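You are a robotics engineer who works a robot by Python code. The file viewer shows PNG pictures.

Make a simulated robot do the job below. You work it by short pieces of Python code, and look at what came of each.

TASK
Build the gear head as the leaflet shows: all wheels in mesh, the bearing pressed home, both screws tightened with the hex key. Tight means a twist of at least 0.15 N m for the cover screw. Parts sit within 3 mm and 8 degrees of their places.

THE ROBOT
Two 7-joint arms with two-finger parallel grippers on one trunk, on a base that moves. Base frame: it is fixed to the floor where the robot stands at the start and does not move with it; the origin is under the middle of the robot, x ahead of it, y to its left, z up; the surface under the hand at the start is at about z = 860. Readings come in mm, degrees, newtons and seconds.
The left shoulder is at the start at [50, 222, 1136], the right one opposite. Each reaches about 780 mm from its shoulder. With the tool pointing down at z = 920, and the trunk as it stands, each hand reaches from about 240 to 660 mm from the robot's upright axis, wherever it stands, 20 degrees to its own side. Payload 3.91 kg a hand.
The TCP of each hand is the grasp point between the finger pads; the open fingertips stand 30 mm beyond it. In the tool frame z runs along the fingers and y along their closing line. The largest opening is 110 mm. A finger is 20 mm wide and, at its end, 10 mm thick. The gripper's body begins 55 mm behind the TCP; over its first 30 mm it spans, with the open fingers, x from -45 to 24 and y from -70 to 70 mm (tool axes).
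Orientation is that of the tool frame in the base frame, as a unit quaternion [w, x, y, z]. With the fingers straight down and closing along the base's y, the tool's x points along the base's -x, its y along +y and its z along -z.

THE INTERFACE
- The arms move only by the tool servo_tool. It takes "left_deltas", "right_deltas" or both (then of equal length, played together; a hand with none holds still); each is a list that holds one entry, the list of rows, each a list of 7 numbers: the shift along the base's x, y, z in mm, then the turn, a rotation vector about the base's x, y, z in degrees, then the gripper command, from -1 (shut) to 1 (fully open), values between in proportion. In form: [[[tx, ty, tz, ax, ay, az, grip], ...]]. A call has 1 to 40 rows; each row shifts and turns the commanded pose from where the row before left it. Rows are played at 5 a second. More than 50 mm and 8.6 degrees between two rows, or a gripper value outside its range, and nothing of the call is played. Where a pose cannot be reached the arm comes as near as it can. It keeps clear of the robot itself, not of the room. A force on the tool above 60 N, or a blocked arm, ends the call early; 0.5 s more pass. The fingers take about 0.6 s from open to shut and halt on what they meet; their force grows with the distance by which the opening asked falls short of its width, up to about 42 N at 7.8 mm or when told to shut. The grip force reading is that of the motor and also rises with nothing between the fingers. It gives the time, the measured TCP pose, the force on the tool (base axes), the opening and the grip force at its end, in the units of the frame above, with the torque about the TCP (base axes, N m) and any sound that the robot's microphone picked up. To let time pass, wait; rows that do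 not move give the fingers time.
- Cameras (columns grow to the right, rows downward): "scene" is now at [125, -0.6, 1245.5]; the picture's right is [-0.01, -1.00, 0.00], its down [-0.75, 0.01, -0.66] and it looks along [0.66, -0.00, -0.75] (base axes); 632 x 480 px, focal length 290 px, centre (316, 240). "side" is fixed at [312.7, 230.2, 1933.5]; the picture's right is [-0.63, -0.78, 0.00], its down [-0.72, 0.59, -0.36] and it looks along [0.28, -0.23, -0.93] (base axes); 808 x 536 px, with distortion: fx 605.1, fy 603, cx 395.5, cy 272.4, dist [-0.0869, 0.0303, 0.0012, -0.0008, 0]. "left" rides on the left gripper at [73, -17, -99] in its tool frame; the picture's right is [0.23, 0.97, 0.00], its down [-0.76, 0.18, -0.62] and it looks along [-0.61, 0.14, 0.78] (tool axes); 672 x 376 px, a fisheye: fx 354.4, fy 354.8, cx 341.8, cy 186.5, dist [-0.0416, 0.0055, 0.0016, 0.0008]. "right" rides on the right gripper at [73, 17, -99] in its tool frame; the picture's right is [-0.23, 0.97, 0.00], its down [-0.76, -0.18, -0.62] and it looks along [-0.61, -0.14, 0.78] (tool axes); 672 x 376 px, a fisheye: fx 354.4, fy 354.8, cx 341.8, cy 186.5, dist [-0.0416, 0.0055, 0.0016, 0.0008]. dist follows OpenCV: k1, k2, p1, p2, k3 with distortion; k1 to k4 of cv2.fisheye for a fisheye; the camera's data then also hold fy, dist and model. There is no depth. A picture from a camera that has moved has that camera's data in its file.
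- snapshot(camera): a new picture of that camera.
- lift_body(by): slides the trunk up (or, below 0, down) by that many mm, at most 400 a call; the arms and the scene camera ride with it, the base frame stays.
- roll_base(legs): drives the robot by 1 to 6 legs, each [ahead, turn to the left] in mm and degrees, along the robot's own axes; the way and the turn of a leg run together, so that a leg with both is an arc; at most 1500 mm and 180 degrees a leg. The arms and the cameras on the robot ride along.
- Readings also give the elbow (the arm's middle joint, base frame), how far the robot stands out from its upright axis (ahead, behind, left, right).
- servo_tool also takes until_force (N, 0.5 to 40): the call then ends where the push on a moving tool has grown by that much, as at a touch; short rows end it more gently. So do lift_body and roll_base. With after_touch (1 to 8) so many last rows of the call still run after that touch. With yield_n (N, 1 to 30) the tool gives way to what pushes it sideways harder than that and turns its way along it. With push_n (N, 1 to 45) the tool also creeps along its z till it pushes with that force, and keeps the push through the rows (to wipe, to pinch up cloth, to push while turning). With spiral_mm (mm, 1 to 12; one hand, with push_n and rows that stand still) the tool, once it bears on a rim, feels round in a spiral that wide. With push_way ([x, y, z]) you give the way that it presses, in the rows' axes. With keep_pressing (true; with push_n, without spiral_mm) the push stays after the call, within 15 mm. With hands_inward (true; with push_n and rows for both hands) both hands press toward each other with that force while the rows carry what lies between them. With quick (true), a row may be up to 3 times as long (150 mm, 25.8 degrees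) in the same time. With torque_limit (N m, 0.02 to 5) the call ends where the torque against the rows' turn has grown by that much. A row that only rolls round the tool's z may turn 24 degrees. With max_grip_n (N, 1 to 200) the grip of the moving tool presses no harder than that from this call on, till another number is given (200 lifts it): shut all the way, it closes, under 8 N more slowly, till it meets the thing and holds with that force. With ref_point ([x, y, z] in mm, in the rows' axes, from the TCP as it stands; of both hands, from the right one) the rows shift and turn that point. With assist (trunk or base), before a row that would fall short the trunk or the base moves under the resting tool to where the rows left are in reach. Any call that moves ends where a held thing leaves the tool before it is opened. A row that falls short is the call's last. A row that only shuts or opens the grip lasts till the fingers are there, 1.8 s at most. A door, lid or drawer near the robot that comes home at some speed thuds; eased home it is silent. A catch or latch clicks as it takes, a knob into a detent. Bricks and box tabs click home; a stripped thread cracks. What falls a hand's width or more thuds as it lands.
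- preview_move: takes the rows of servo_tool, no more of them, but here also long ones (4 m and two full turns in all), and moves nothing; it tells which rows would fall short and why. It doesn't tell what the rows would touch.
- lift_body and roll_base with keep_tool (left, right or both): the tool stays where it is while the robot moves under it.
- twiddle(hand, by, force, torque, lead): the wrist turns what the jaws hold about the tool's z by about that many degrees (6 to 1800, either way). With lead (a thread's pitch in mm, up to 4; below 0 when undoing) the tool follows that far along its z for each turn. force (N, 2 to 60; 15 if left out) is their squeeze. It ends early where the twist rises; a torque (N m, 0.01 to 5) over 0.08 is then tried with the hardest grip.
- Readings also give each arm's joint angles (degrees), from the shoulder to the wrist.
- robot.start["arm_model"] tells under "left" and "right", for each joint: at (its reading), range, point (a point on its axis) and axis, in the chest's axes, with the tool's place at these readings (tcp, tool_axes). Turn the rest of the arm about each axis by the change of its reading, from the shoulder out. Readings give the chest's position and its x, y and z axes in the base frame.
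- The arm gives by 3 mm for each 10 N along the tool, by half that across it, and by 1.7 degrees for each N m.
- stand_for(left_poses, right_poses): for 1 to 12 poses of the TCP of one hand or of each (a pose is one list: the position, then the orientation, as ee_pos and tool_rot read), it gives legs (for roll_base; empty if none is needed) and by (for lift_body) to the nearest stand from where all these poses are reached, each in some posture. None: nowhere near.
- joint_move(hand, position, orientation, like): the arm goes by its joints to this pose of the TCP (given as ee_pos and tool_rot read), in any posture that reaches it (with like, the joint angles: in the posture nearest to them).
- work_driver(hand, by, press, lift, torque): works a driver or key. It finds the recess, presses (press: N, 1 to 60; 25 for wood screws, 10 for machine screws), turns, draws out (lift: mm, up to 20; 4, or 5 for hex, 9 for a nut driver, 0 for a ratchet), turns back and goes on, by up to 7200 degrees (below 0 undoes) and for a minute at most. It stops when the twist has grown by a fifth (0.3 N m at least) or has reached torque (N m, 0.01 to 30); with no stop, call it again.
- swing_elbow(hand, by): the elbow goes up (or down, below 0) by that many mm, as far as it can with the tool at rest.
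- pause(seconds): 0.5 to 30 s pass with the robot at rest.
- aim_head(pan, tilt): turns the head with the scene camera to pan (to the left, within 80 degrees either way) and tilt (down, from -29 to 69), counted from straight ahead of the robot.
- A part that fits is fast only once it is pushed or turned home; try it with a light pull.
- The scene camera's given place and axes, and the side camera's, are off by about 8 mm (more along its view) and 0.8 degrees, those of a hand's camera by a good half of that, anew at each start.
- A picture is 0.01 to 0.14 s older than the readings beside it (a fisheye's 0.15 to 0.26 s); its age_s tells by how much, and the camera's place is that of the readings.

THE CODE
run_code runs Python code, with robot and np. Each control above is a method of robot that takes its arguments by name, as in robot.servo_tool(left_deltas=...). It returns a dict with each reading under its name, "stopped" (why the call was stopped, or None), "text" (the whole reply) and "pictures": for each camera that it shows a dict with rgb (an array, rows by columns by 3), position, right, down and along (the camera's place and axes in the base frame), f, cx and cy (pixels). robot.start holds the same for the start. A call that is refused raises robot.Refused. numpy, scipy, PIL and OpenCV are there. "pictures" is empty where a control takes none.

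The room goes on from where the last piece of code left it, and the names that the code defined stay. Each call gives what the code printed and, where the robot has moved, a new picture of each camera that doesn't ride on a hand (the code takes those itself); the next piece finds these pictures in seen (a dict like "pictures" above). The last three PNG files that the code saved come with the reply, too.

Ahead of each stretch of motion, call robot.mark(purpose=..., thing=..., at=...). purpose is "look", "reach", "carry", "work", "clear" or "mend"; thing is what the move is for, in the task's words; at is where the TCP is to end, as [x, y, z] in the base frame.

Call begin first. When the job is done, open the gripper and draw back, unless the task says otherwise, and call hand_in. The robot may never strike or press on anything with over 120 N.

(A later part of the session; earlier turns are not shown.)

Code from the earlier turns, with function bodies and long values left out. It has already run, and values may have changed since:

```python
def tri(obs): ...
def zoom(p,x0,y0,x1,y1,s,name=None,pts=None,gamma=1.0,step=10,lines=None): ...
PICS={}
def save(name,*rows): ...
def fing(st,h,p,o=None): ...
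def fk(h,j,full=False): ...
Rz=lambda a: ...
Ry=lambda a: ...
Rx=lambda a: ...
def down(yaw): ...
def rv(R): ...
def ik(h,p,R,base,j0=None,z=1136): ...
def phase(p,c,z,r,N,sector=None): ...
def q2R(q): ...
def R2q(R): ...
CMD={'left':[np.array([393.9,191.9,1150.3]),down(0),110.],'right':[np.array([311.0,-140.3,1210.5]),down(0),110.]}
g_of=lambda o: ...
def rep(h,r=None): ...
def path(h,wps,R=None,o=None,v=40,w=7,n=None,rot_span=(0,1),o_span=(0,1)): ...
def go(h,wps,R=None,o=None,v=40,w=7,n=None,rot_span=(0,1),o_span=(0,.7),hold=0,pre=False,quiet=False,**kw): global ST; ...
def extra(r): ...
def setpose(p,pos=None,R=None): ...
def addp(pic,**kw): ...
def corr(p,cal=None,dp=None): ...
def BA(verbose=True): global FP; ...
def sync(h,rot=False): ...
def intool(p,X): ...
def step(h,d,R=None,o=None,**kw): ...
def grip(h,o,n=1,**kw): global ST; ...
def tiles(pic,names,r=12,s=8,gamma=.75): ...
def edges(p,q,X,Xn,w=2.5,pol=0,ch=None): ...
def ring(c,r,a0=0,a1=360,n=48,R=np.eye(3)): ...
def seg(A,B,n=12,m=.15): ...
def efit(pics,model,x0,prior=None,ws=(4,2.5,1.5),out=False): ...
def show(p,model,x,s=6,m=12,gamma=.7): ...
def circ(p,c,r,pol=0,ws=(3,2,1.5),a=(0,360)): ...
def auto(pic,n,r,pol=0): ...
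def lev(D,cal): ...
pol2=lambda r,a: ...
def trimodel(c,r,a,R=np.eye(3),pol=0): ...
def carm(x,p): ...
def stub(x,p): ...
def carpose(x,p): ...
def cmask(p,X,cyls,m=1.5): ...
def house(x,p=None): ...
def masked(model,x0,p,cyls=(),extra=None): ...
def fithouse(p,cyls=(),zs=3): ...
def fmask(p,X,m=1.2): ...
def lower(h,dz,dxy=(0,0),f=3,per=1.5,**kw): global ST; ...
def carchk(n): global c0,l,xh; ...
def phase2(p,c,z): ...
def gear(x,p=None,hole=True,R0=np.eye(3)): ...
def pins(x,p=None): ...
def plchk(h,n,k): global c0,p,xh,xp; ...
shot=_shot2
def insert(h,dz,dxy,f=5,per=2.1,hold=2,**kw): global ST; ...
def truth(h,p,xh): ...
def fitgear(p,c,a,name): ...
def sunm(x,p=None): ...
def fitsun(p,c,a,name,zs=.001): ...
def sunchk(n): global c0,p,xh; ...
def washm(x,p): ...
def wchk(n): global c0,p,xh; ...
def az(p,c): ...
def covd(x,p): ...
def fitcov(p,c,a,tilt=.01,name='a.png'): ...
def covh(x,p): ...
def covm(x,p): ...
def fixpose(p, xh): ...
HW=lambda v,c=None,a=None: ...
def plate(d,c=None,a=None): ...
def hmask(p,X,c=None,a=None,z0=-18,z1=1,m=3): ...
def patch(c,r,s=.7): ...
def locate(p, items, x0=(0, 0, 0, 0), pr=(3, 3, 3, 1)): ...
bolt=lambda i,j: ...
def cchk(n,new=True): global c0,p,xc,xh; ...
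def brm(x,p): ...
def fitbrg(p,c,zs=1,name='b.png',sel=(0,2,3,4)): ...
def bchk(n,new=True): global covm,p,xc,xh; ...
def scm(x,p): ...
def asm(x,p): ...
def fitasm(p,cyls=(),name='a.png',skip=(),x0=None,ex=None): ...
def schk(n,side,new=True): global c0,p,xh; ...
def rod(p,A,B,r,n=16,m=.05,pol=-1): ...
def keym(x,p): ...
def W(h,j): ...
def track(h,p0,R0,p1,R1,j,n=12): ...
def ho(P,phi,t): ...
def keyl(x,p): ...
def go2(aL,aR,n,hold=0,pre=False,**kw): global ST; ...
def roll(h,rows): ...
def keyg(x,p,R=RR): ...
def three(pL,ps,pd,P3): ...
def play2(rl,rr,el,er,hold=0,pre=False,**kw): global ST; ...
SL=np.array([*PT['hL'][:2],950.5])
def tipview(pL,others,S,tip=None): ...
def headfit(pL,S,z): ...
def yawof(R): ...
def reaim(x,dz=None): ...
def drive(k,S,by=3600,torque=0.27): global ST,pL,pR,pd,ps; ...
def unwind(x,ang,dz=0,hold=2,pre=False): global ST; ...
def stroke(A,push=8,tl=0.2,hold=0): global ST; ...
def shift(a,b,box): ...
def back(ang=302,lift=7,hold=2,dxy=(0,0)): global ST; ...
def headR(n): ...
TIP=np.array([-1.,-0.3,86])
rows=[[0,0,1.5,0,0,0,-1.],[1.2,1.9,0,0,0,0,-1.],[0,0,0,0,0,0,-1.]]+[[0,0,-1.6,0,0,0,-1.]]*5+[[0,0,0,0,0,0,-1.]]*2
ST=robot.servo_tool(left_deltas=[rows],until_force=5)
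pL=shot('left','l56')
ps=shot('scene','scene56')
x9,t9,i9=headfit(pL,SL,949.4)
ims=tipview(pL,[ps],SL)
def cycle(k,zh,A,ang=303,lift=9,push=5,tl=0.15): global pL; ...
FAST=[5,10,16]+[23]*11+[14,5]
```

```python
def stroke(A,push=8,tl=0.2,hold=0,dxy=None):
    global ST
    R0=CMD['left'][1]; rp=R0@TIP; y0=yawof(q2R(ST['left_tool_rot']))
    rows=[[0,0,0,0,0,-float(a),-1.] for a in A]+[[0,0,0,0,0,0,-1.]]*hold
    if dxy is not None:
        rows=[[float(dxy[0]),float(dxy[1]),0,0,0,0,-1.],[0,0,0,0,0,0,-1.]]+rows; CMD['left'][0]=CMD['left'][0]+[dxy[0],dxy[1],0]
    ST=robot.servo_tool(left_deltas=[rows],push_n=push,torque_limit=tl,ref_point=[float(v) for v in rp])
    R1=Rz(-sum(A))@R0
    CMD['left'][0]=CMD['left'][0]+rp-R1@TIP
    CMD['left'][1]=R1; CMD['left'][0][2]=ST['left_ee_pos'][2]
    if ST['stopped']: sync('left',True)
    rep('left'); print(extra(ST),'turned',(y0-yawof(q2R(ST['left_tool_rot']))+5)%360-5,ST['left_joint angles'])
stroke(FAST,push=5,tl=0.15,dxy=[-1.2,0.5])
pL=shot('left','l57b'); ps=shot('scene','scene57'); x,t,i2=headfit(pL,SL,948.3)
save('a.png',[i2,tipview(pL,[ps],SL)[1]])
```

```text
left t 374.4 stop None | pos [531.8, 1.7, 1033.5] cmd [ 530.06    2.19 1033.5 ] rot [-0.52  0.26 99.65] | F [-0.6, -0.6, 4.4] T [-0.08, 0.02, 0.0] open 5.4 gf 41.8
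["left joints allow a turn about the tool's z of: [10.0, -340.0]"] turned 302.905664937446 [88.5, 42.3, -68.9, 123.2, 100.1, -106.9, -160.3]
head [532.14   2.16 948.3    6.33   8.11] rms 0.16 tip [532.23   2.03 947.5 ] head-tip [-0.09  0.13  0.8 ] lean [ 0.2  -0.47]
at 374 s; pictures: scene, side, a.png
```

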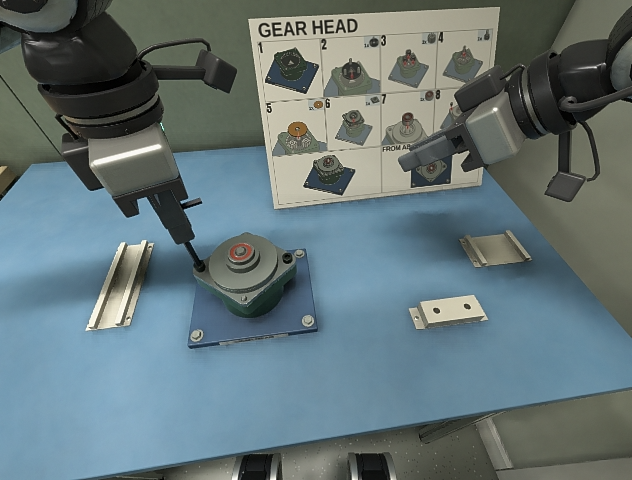

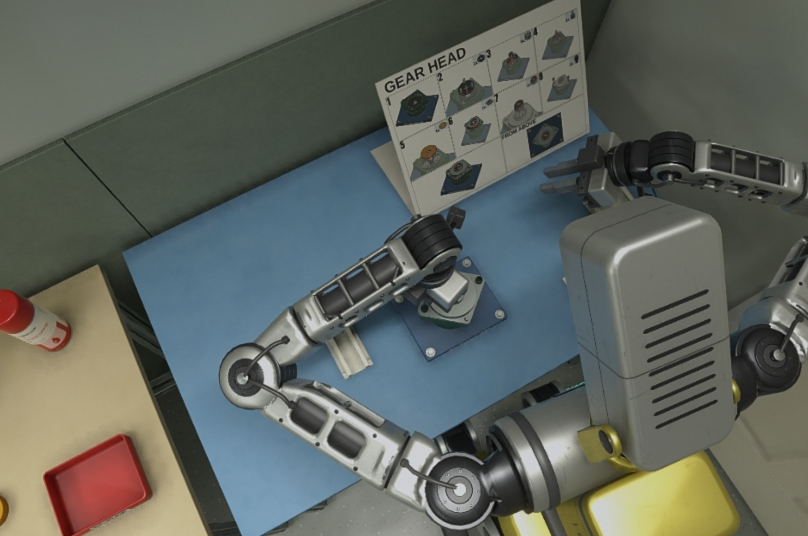

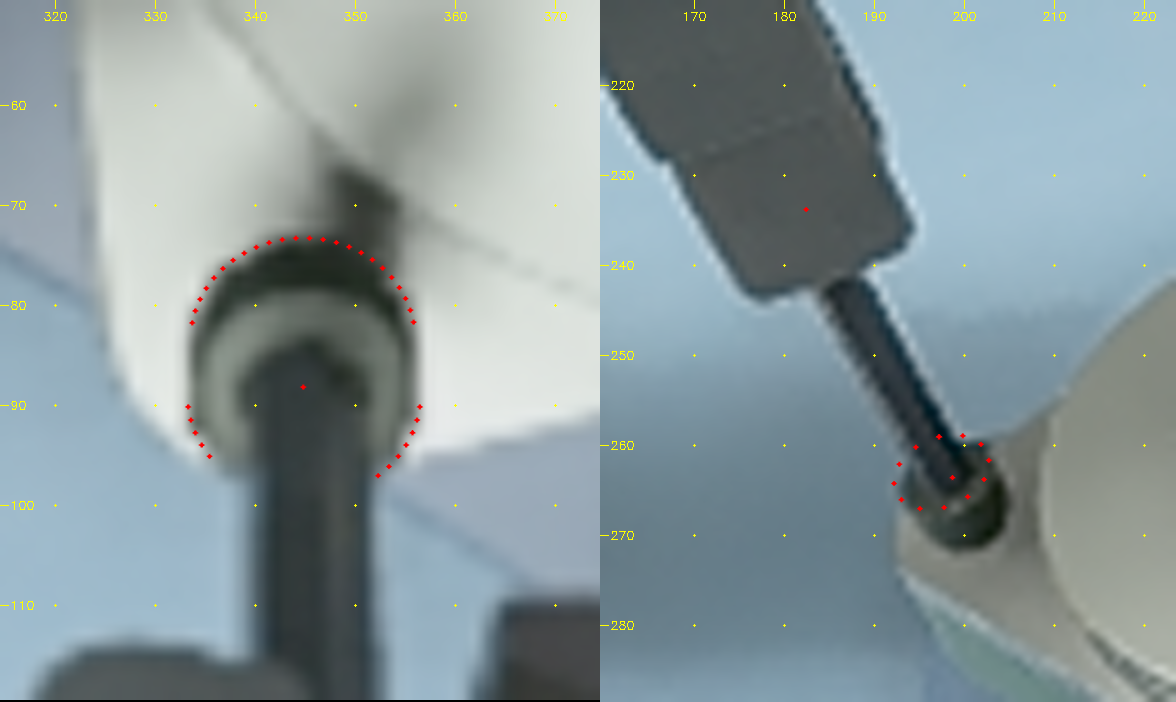

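```python
def cycle(k,zh,A,ang=303,push=5,tl=0.15):
    global pL
    depth=zh+TIP[2]-ST['left_ee_pos'][2]; lift=float(np.clip(depth,0,5)+5)
    back(ang=ang,lift=lift,hold=1)
    insert('left',9.5,[0,0],f=5,per=2.3,hold=2)
    pL=shot('left','l%da'%k); x,t,i1=headfit(pL,SL,zh); e=(x[:3]-t)[:2]
    if np.linalg.norm(e)>2.2:
        print('off centre'); IM.append([i1]); return False
    stroke(A,push=push,tl=tl,dxy=.7*e if np.linalg.norm(e)>.9 else None)
    pL=shot('left','l%db'%k); ps=shot('scene','scene%d'%k); x,t,i2=headfit(pL,SL,zh-sum(A)/360*1.25)
    IM.append([i1,i2,tipview(pL,[ps],SL)[1]]); return (not ST['stopped']) and np.linalg.norm((x[:3]-t)[:2])<1.2
IM=[]
ok=cycle(58,948.35,FAST) and cycle(59,947.3,FAST)
save('a.png',*IM)
```

```text
left t 378.4 stop None | pos [532.5, 3.2, 1037.3] cmd [ 529.25    2.77 1039.35] rot [ 0.    0.   42.92] | F [0.3, -0.2, -1.4] T [0.0, 0.01, -0.03] open 5.4 gf 42.5
["left joints allow a turn about the tool's z of: [310.0, -60.0]"] [115.2, 44.3, -98.1, 122.8, 110.3, -88.6, 137.5]
left t 380.0 stop stopped in row 6 (left hand): the force on the tool changed by as much as was asked; the commanded pose now lies on the row's line, as far along as the tool got | pos [529.6, 2.9, 1034.6] cmd [ 529.25    2.77 1034.6 ] rot [-0.12  0.   42.56] | F [0.0, 0.6, 1.2] T [-0.01, 0.0, 0.04] open 5.4 gf 42.3
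["left joints allow a turn about the tool's z of: [310.0, -60.0]", "stopped in row 6 (left hand): the force on the tool changed by as much as was asked; the commanded pose now lies on the row's line, as far along as the tool got"]
head [530.33   2.53 948.35   6.3    7.99] rms 0.13 tip [530.6   3.2 948.6] head-tip [-0.28 -0.67 -0.25] lean [ 0.04 -0.11]
left t 384.1 stop None | pos [531.3, 1.7, 1028.0] cmd [ 530.06    2.19 1028.  ] rot [-0.52  0.26 99.41] | F [0.1, -3.0, 5.0] T [-0.12, 0.0, 0.02] open 5.4 gf 42.0
["left joints allow a turn about the tool's z of: [10.0, -340.0]"] turned 303.15461437964075 [87.6, 42.4, -69.0, 123.6, 99.2, -106.6, -160.7]
head [531.68   2.08 947.3    6.35   8.  ] rms 0.14 tip [531.73   2.03 942.  ] head-tip [-0.06  0.05  5.3 ] lean [ 0.2  -0.47]
left t 388.1 stop None | pos [530.5, 2.7, 1037.8] cmd [ 529.25    2.77 1038.  ] rot [-0.35  0.12 42.92] | F [-0.7, -0.2, 0.2] T [-0.03, 0.0, 0.03] open 5.4 gf 41.9
["left joints allow a turn about the tool's z of: [310.0, -60.0]"] [114.6, 44.4, -97.4, 123.2, 110.1, -88.7, 138.1]
left t 389.8 stop stopped in row 6 (left hand): the force on the tool changed by as much as was asked; the commanded pose now lies on the row's line, as far along as the tool got | pos [529.3, 3.0, 1032.9] cmd [ 529.25    2.77 1032.9 ] rot [-0.23  0.   42.71] | F [0.6, -0.4, 0.6] T [0.01, -0.02, 0.0] open 5.4 gf 42.0
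["left joints allow a turn about the tool's z of: [310.0, -60.0]", "stopped in row 6 (left hand): the force on the tool changed by as much as was asked; the commanded pose now lies on the row's line, as far along as the tool got"]
head [531.06   2.52 947.3    6.33   7.92] rms 0.10 tip [530.36   3.14 946.9 ] head-tip [ 0.7  -0.62  0.4 ] lean [ 0.08 -0.21]
left t 394.1 stop None | pos [530.7, 1.9, 1032.2] cmd [ 530.55    1.76 1032.2 ] rot [-0.52 -0.13 99.49] | F [1.3, -0.1, 5.2] T [-0.01, -0.08, 0.04] open 5.4 gf 42.5
["left joints allow a turn about the tool's z of: [10.0, -340.0]"] turned 303.2158934309473 [87.7, 41.9, -68.4, 123.5, 99.4, -107.4, -160.1]
head [531.3    2.92 946.25   6.34   7.56] rms 0.09 tip [531.47   2.62 946.2 ] head-tip [-0.17  0.3   0.05] lean [ 0.42 -0.21]
at 394 s; pictures: scene, side, a.png
```

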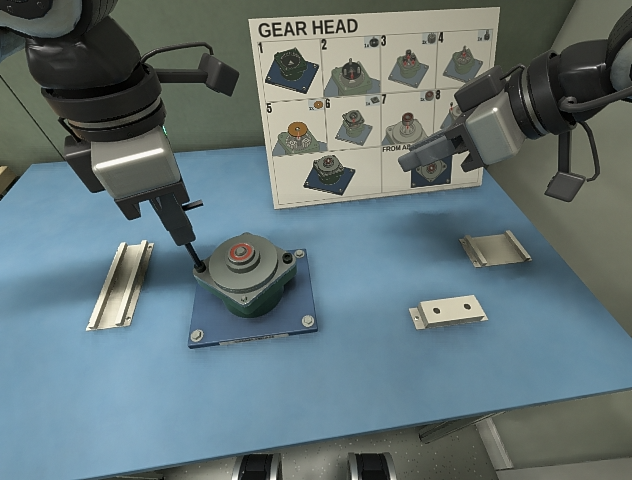

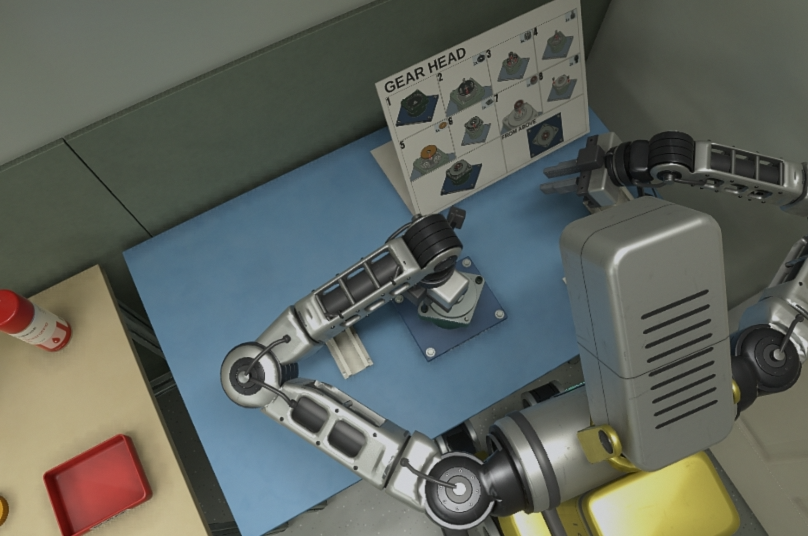

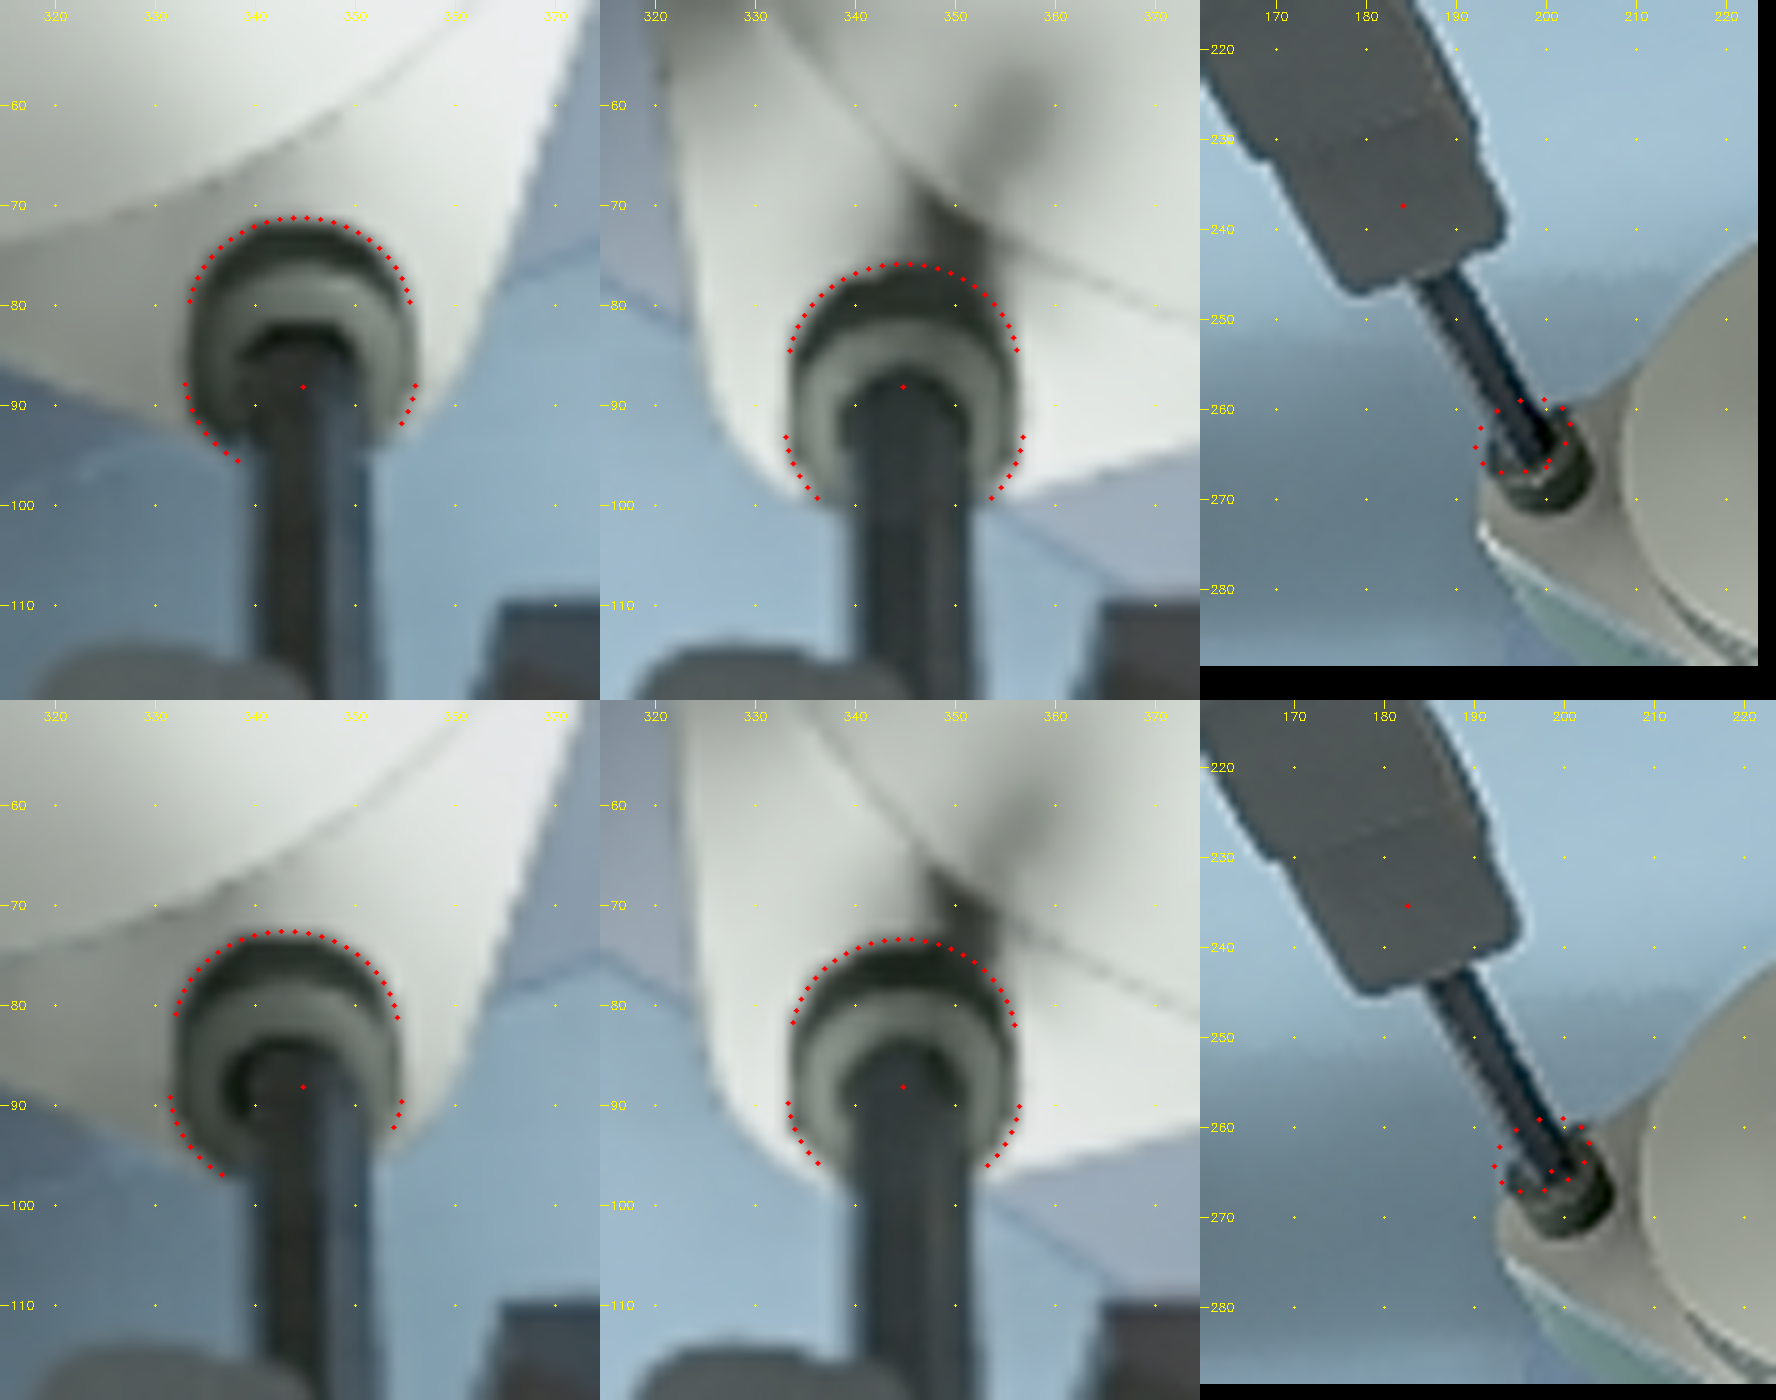

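```python
IM=[]
ok=cycle(60,946.25,FAST,tl=0.12)
save('a.png',*IM)
```

```text
left t 398.2 stop None | pos [530.2, 2.3, 1035.6] cmd [ 529.74    2.34 1037.25] rot [-0.12  0.   42.71] | F [0.2, -0.1, 0.6] T [-0.03, 0.01, 0.03] open 5.4 gf 42.2
["left joints allow a turn about the tool's z of: [310.0, -60.0]"] [113.6, 44.2, -96.9, 123.1, 109.4, -89.1, 138.1]
left t 399.8 stop stopped in row 6 (left hand): the force on the tool changed by as much as was asked; the commanded pose now lies on the row's line, as far along as the tool got | pos [530.2, 2.0, 1032.7] cmd [ 529.74    2.34 1032.7 ] rot [ 0.   -0.12 42.56] | F [1.1, 0.0, 1.3] T [0.02, -0.05, 0.01] open 5.4 gf 42.1
["left joints allow a turn about the tool's z of: [310.0, -60.0]", "stopped in row 6 (left hand): the force on the tool changed by as much as was asked; the commanded pose now lies on the row's line, as far along as the tool got"]
head [531.63   3.18 946.25   6.34   8.12] rms 0.12 tip [531.3    2.52 946.7 ] head-tip [ 0.33  0.66 -0.45] lean [0.11 0.04]
left t 403.9 stop None | pos [531.2, 1.6, 1025.9] cmd [ 530.55    1.76 1025.9 ] rot [ 0.   -0.13 99.66] | F [1.3, 2.2, 2.6] T [0.13, -0.09, 0.03] open 5.4 gf 41.8
["left joints allow a turn about the tool's z of: [10.0, -330.0]"] turned 302.9051616994301 [87.2, 41.8, -69.3, 123.4, 98.8, -107.0, -160.0]
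head [531.5    2.82 945.2    6.3    8.04] rms 0.13 tip [531.44   2.77 939.9 ] head-tip [0.06 0.05 5.3 ] lean [0.07 0.09]
at 404 s; pictures: scene, side, a.png
```

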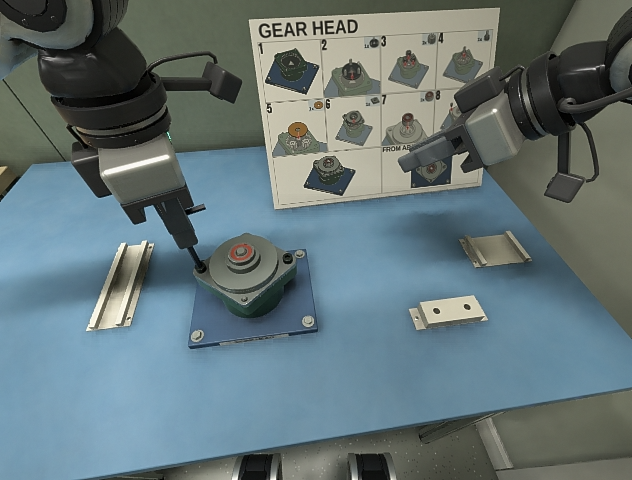

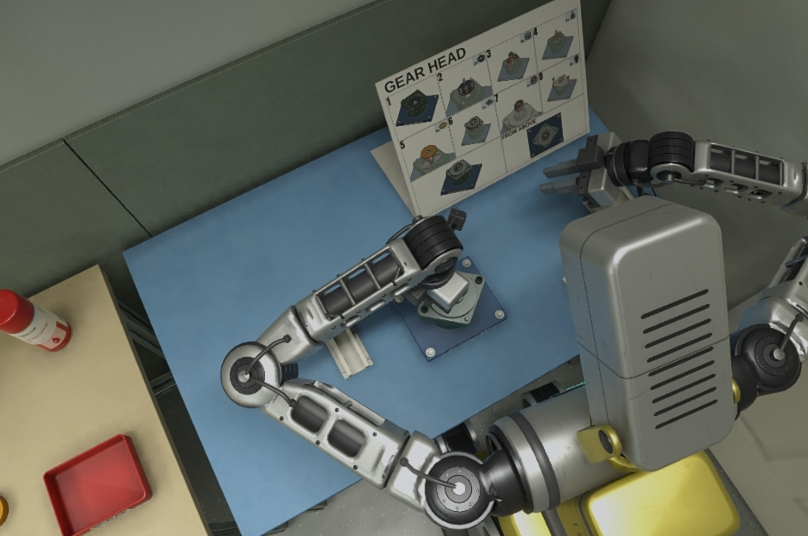

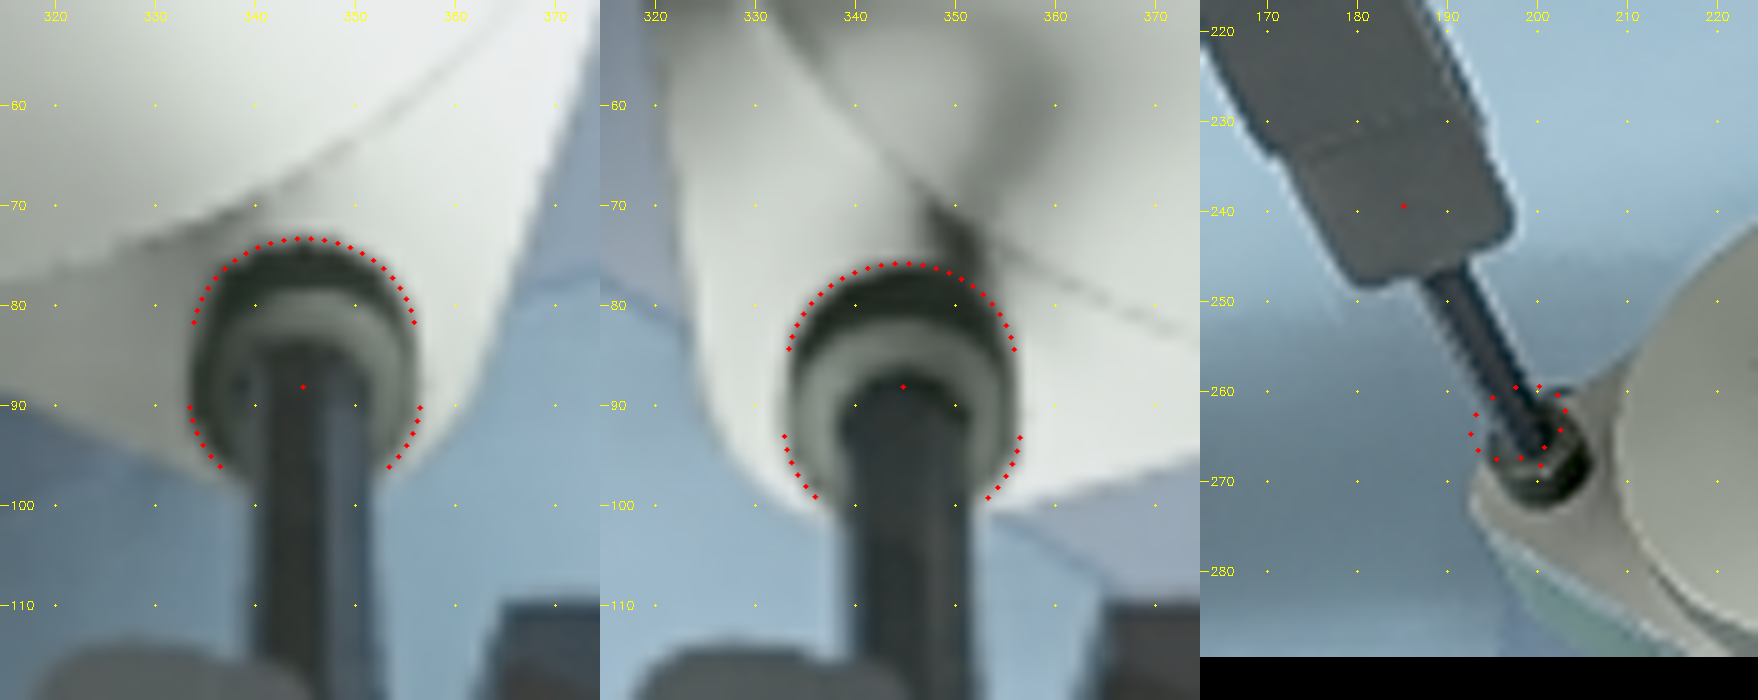

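```python
IM=[]
ok=cycle(61,945.2,[4]+[8]*12+[5.5]*25,tl=0.11,push=6)
save('a.png',*IM)
```

```text
left t 407.9 stop None | pos [529.4, 1.3, 1035.8] cmd [ 529.74    2.34 1035.9 ] rot [ 0.    0.23 42.56] | F [0.1, -0.9, -0.1] T [0.02, -0.01, 0.0] open 5.4 gf 41.7
["left joints allow a turn about the tool's z of: [310.0, -60.0]"] [113.6, 43.9, -96.9, 122.8, 109.6, -89.0, 138.0]
left t 409.6 stop stopped in row 6 (left hand): the force on the tool changed by as much as was asked; the commanded pose now lies on the row's line, as far along as the tool got | pos [529.2, 1.8, 1030.8] cmd [ 529.74    2.34 1030.8 ] rot [ 0.12  0.12 42.56] | F [0.7, 0.5, -0.1] T [-0.02, 0.04, 0.01] open 5.4 gf 42.1
["left joints allow a turn about the tool's z of: [310.0, -60.0]", "stopped in row 6 (left hand): the force on the tool changed by as much as was asked; the commanded pose now lies on the row's line, as far along as the tool got"]
head [531.1    2.35 945.2    6.34   7.77] rms 0.11 tip [529.92   2.35 944.8 ] head-tip [ 1.18 -0.    0.4 ] lean [-0.15  0.07]
left t 418.0 stop None | pos [531.5, 1.4, 1026.0] cmd [ 532.4     2.25 1026.  ] rot [ -0.5   -0.33 165.29] | F [0.5, 0.5, 4.8] T [0.13, 0.02, 0.0] open 5.4 gf 42.3
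["left joints allow a turn about the tool's z of: [70.0, -270.0]"] turned 237.26591313234746 [92.2, 43.1, -75.0, 123.4, 100.3, -103.1, -95.4]
head [530.67   2.26 944.38   6.36   8.1 ] rms 0.12 tip [531.16   2.22 940.  ] head-tip [-0.49  0.04  4.38] lean [0.37 0.18]
at 418 s; pictures: scene, side, a.png
```

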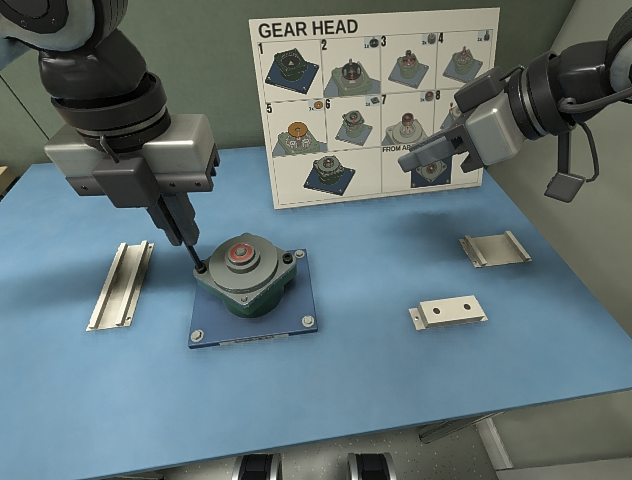

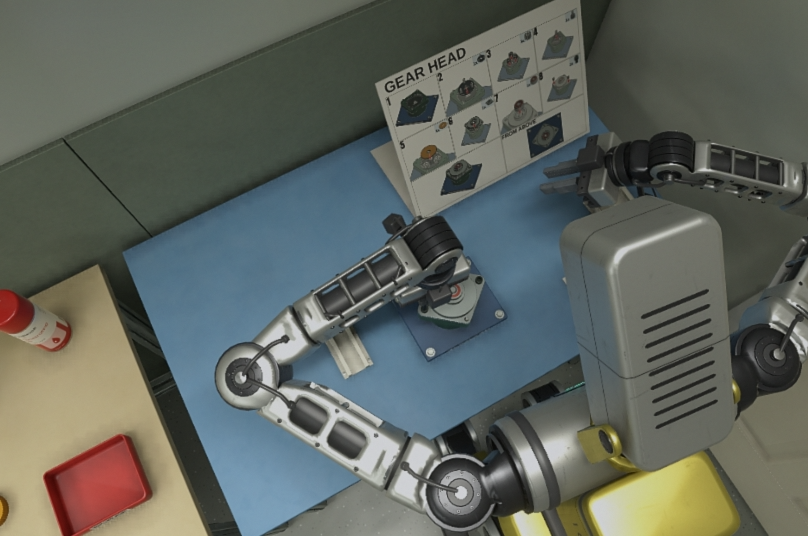

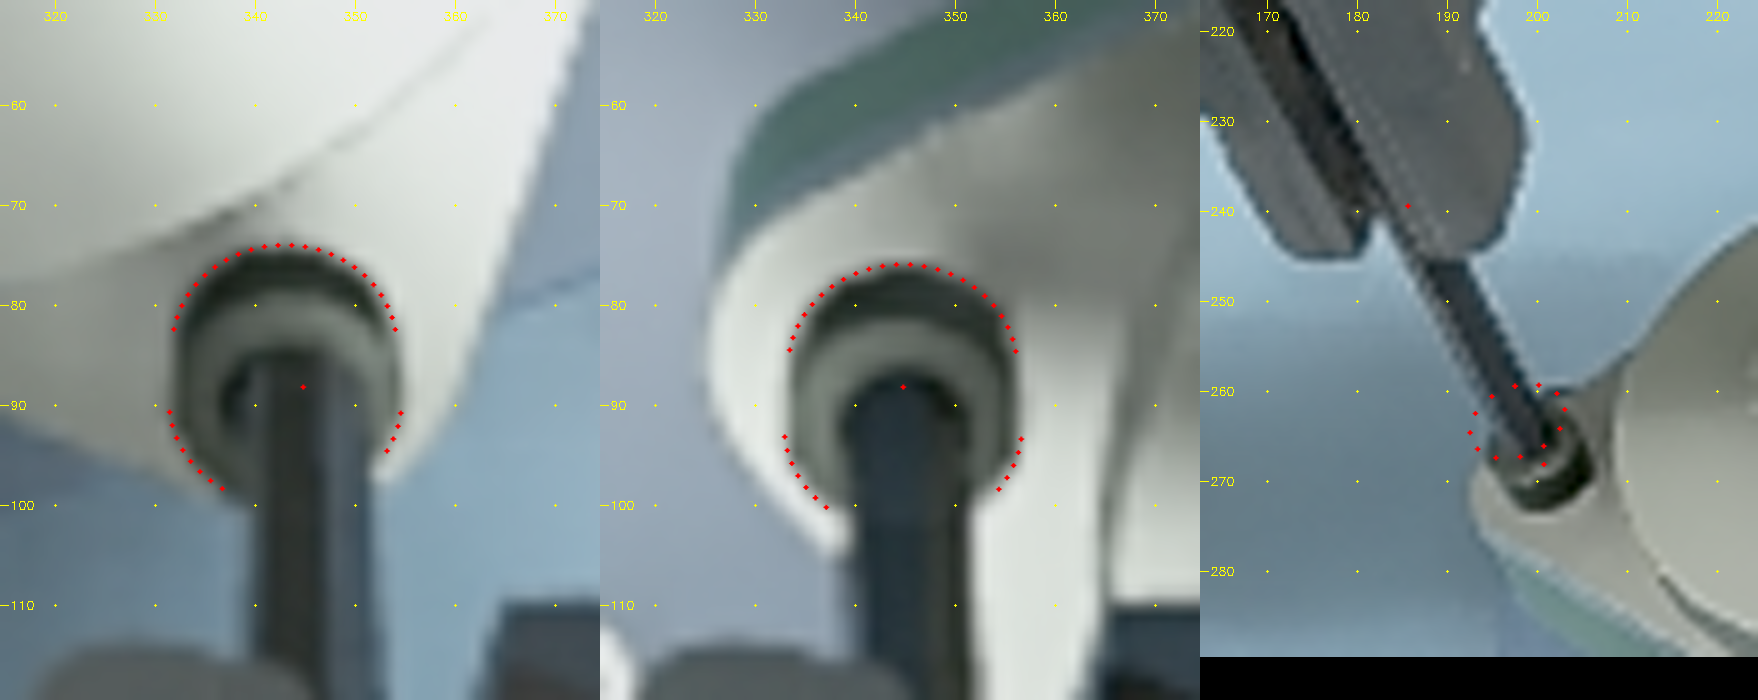

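```python
stroke([2.5]*28,push=6,tl=0.24)
pL=shot('left','l62'); ps=shot('scene','scene62'); x,t,i2=headfit(pL,SL,944.3)
save('a.png',[i2,tipview(pL,[ps],SL)[1]])
```

```text
left t 424.1 stop None | pos [531.2, 1.2, 1025.7] cmd [ 531.3     1.77 1025.7 ] rot [-0.26 -0.13 95.11] | F [0.9, 0.9, 4.7] T [0.06, 0.02, 0.03] open 5.4 gf 42.5
["left joints allow a turn about the tool's z of: [0.0, -340.0]"] turned 70.18889911500733 [87.6, 42.2, -69.9, 123.6, 98.7, -106.3, -164.8]
head [531.61   2.45 944.3    6.36   8.12] rms 0.13 tip [531.78   2.12 939.7 ] head-tip [-0.17  0.33  4.6 ] lean [ 0.25 -0.07]
at 424 s; pictures: scene, side, a.png
```

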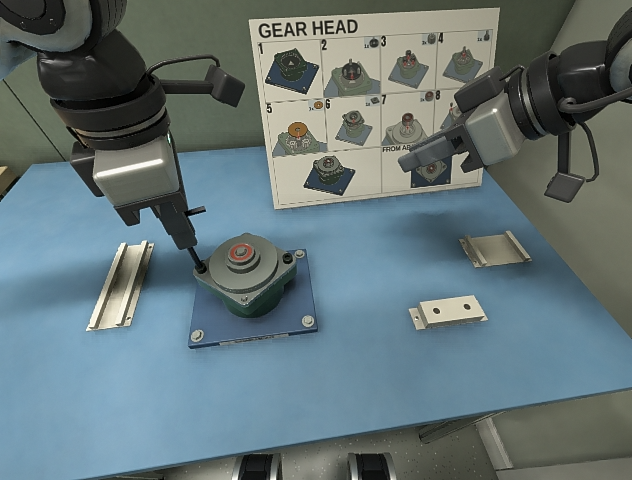

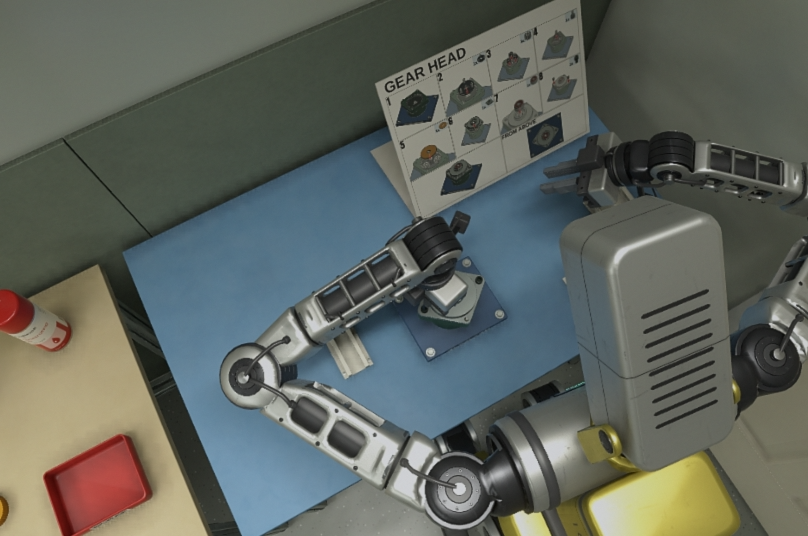

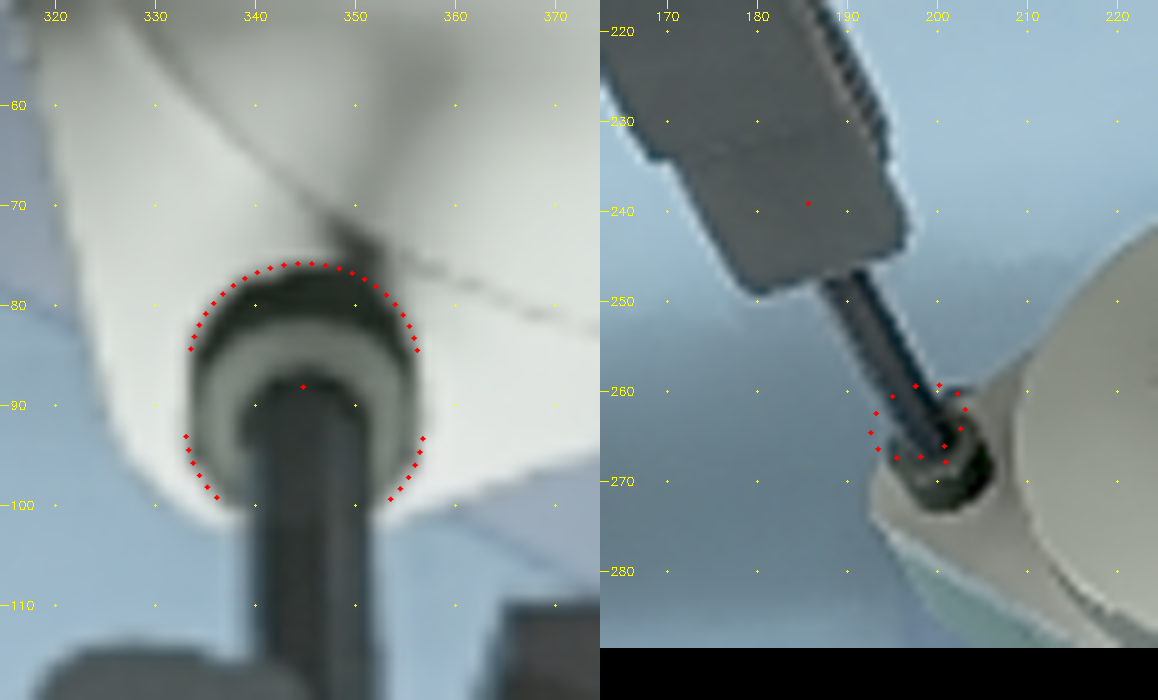

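```python
IM=[]
ok=cycle(63,944.5,[3]+[4]*37,tl=0.15,push=7)
save('a.png',*IM)
```

```text
left t 428.0 stop None | pos [530.7, 2.1, 1033.1] cmd [ 530.53    2.41 1035.5 ] rot [ 0.12  0.35 38.43] | F [-0.1, 0.2, -1.0] T [0.03, 0.0, 0.01] open 5.4 gf 41.9
["left joints allow a turn about the tool's z of: [310.0, -40.0]"] [111.2, 44.6, -94.3, 123.1, 108.6, -90.6, 134.2]
left t 430.1 stop stopped in row 8 (left hand): the force on the tool changed by as much as was asked; the commanded pose now lies on the row's line, as far along as the tool got | pos [529.1, 1.9, 1025.8] cmd [ 530.53    2.41 1025.8 ] rot [ 0.   -0.35 38.28] | F [-0.4, 0.6, 0.1] T [0.01, 0.0, 0.01] open 5.4 gf 41.9
['left_mean force: [0.06, 0.68, 4.29]', 'right_mean force: [0.37, -0.27, 0.08]', "left joints allow a turn about the tool's z of: [310.0, -40.0]", "stopped in row 8 (left hand): the force on the tool changed by as much as was asked; the commanded pose now lies on the row's line, as far along as the tool got"]
head [530.75   2.96 944.5    6.39   7.9 ] rms 0.11 tip [530.56   2.45 939.81] head-tip [0.2  0.51 4.69] lean [0.32 0.11]
left t 436.7 stop stopped in row 31 (left hand): the torque grew by the amount asked; the commanded pose is now the measured one | pos [530.5, 3.1, 1024.8] cmd [ 530.5    3.1 1024.8] rot [  0.    -0.25 -78.23] | F [-0.6, -0.6, -1.6] T [-0.01, -0.03, 0.01] open 5.5 gf 41.4
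["left joints allow a turn about the tool's z of: [190.0, -150.0]", 'stopped in row 31 (left hand): the torque grew by the amount asked; the commanded pose is now the measured one'] turned 116.51546949324042 [99.6, 44.9, -83.1, 123.8, 103.3, -97.4, 19.7]
head [530.63   1.81 943.98   6.35   8.04] rms 0.09 tip [530.68   1.84 938.8 ] head-tip [-0.05 -0.03  5.17] lean [ 0.18 -0.14]
at 437 s; pictures: scene, side, a.png
```

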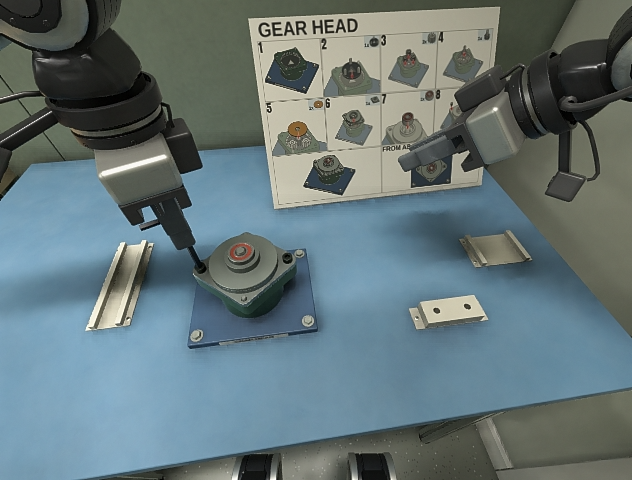

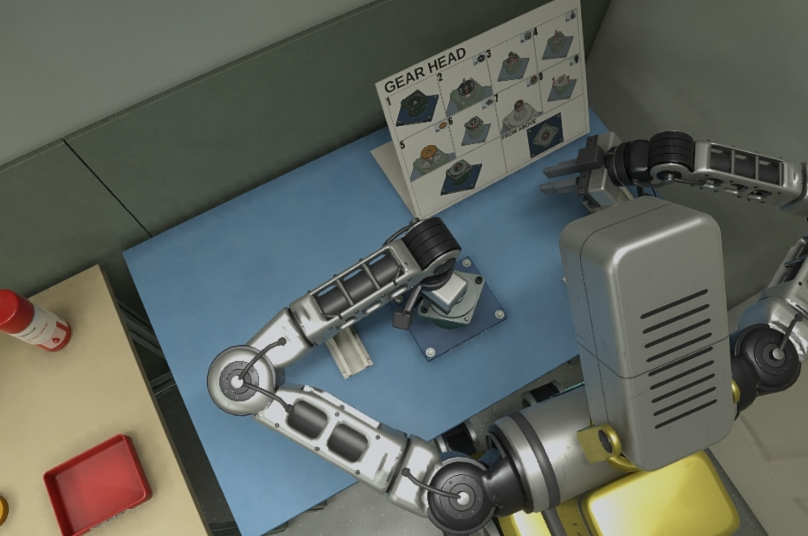

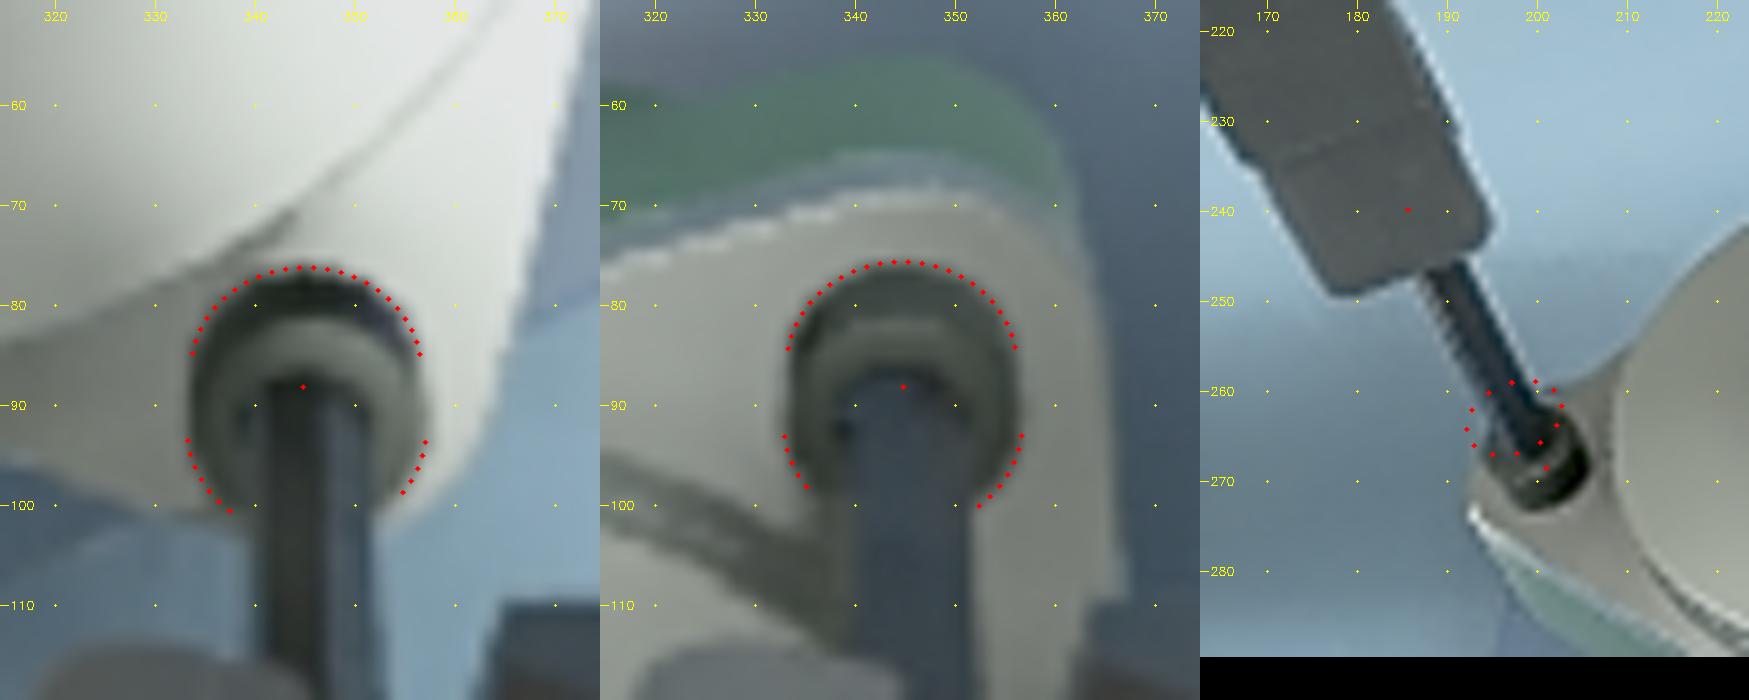

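```python
stroke([1.5]*16,push=6,tl=0.28,hold=2)
print([l for l in ST['text'].split('\n') if 'sound' in l or 'heard' in l])
pL=shot('left','l64'); ps=shot('scene','scene64'); x,t,i2=headfit(pL,SL,944.2)
save('a.png',[zoom(PICS['l43'],315,50,400,210,6,gamma=.6),zoom(pL,315,50,400,210,6,gamma=.6)])
print(ST['right_joint angles'],ST['right_ee_pos'],CMD['right'][0])
```

```text
left t 439.4 stop stopped in row 7 (left hand): the torque grew by the amount asked; the commanded pose is now the measured one | pos [530.8, 3.1, 1024.8] cmd [ 530.8    3.1 1024.8] rot [ -0.13   0.   -86.03] | F [0.5, -0.2, 0.0] T [0.0, 0.01, 0.03] open 5.5 gf 41.8
["left joints allow a turn about the tool's z of: [180.0, -160.0]", 'stopped in row 7 (left hand): the torque grew by the amount asked; the commanded pose is now the measured one'] turned 7.795327002448985 [98.9, 44.8, -82.3, 123.8, 103.0, -97.9, 12.1]
[]
head [530.25   2.09 944.2    6.33   7.84] rms 0.10 tip [530.45   1.96 938.8 ] head-tip [-0.21  0.14  5.4 ] lean [-0.08 -0.08]
[92.4, 65.2, -83.6, 123.1, -89.9, 51.8, -172.5] [544.3, -299.4, 1041.7] [ 540. -300. 1045.]
at 439 s; pictures: scene, side, a.png
```

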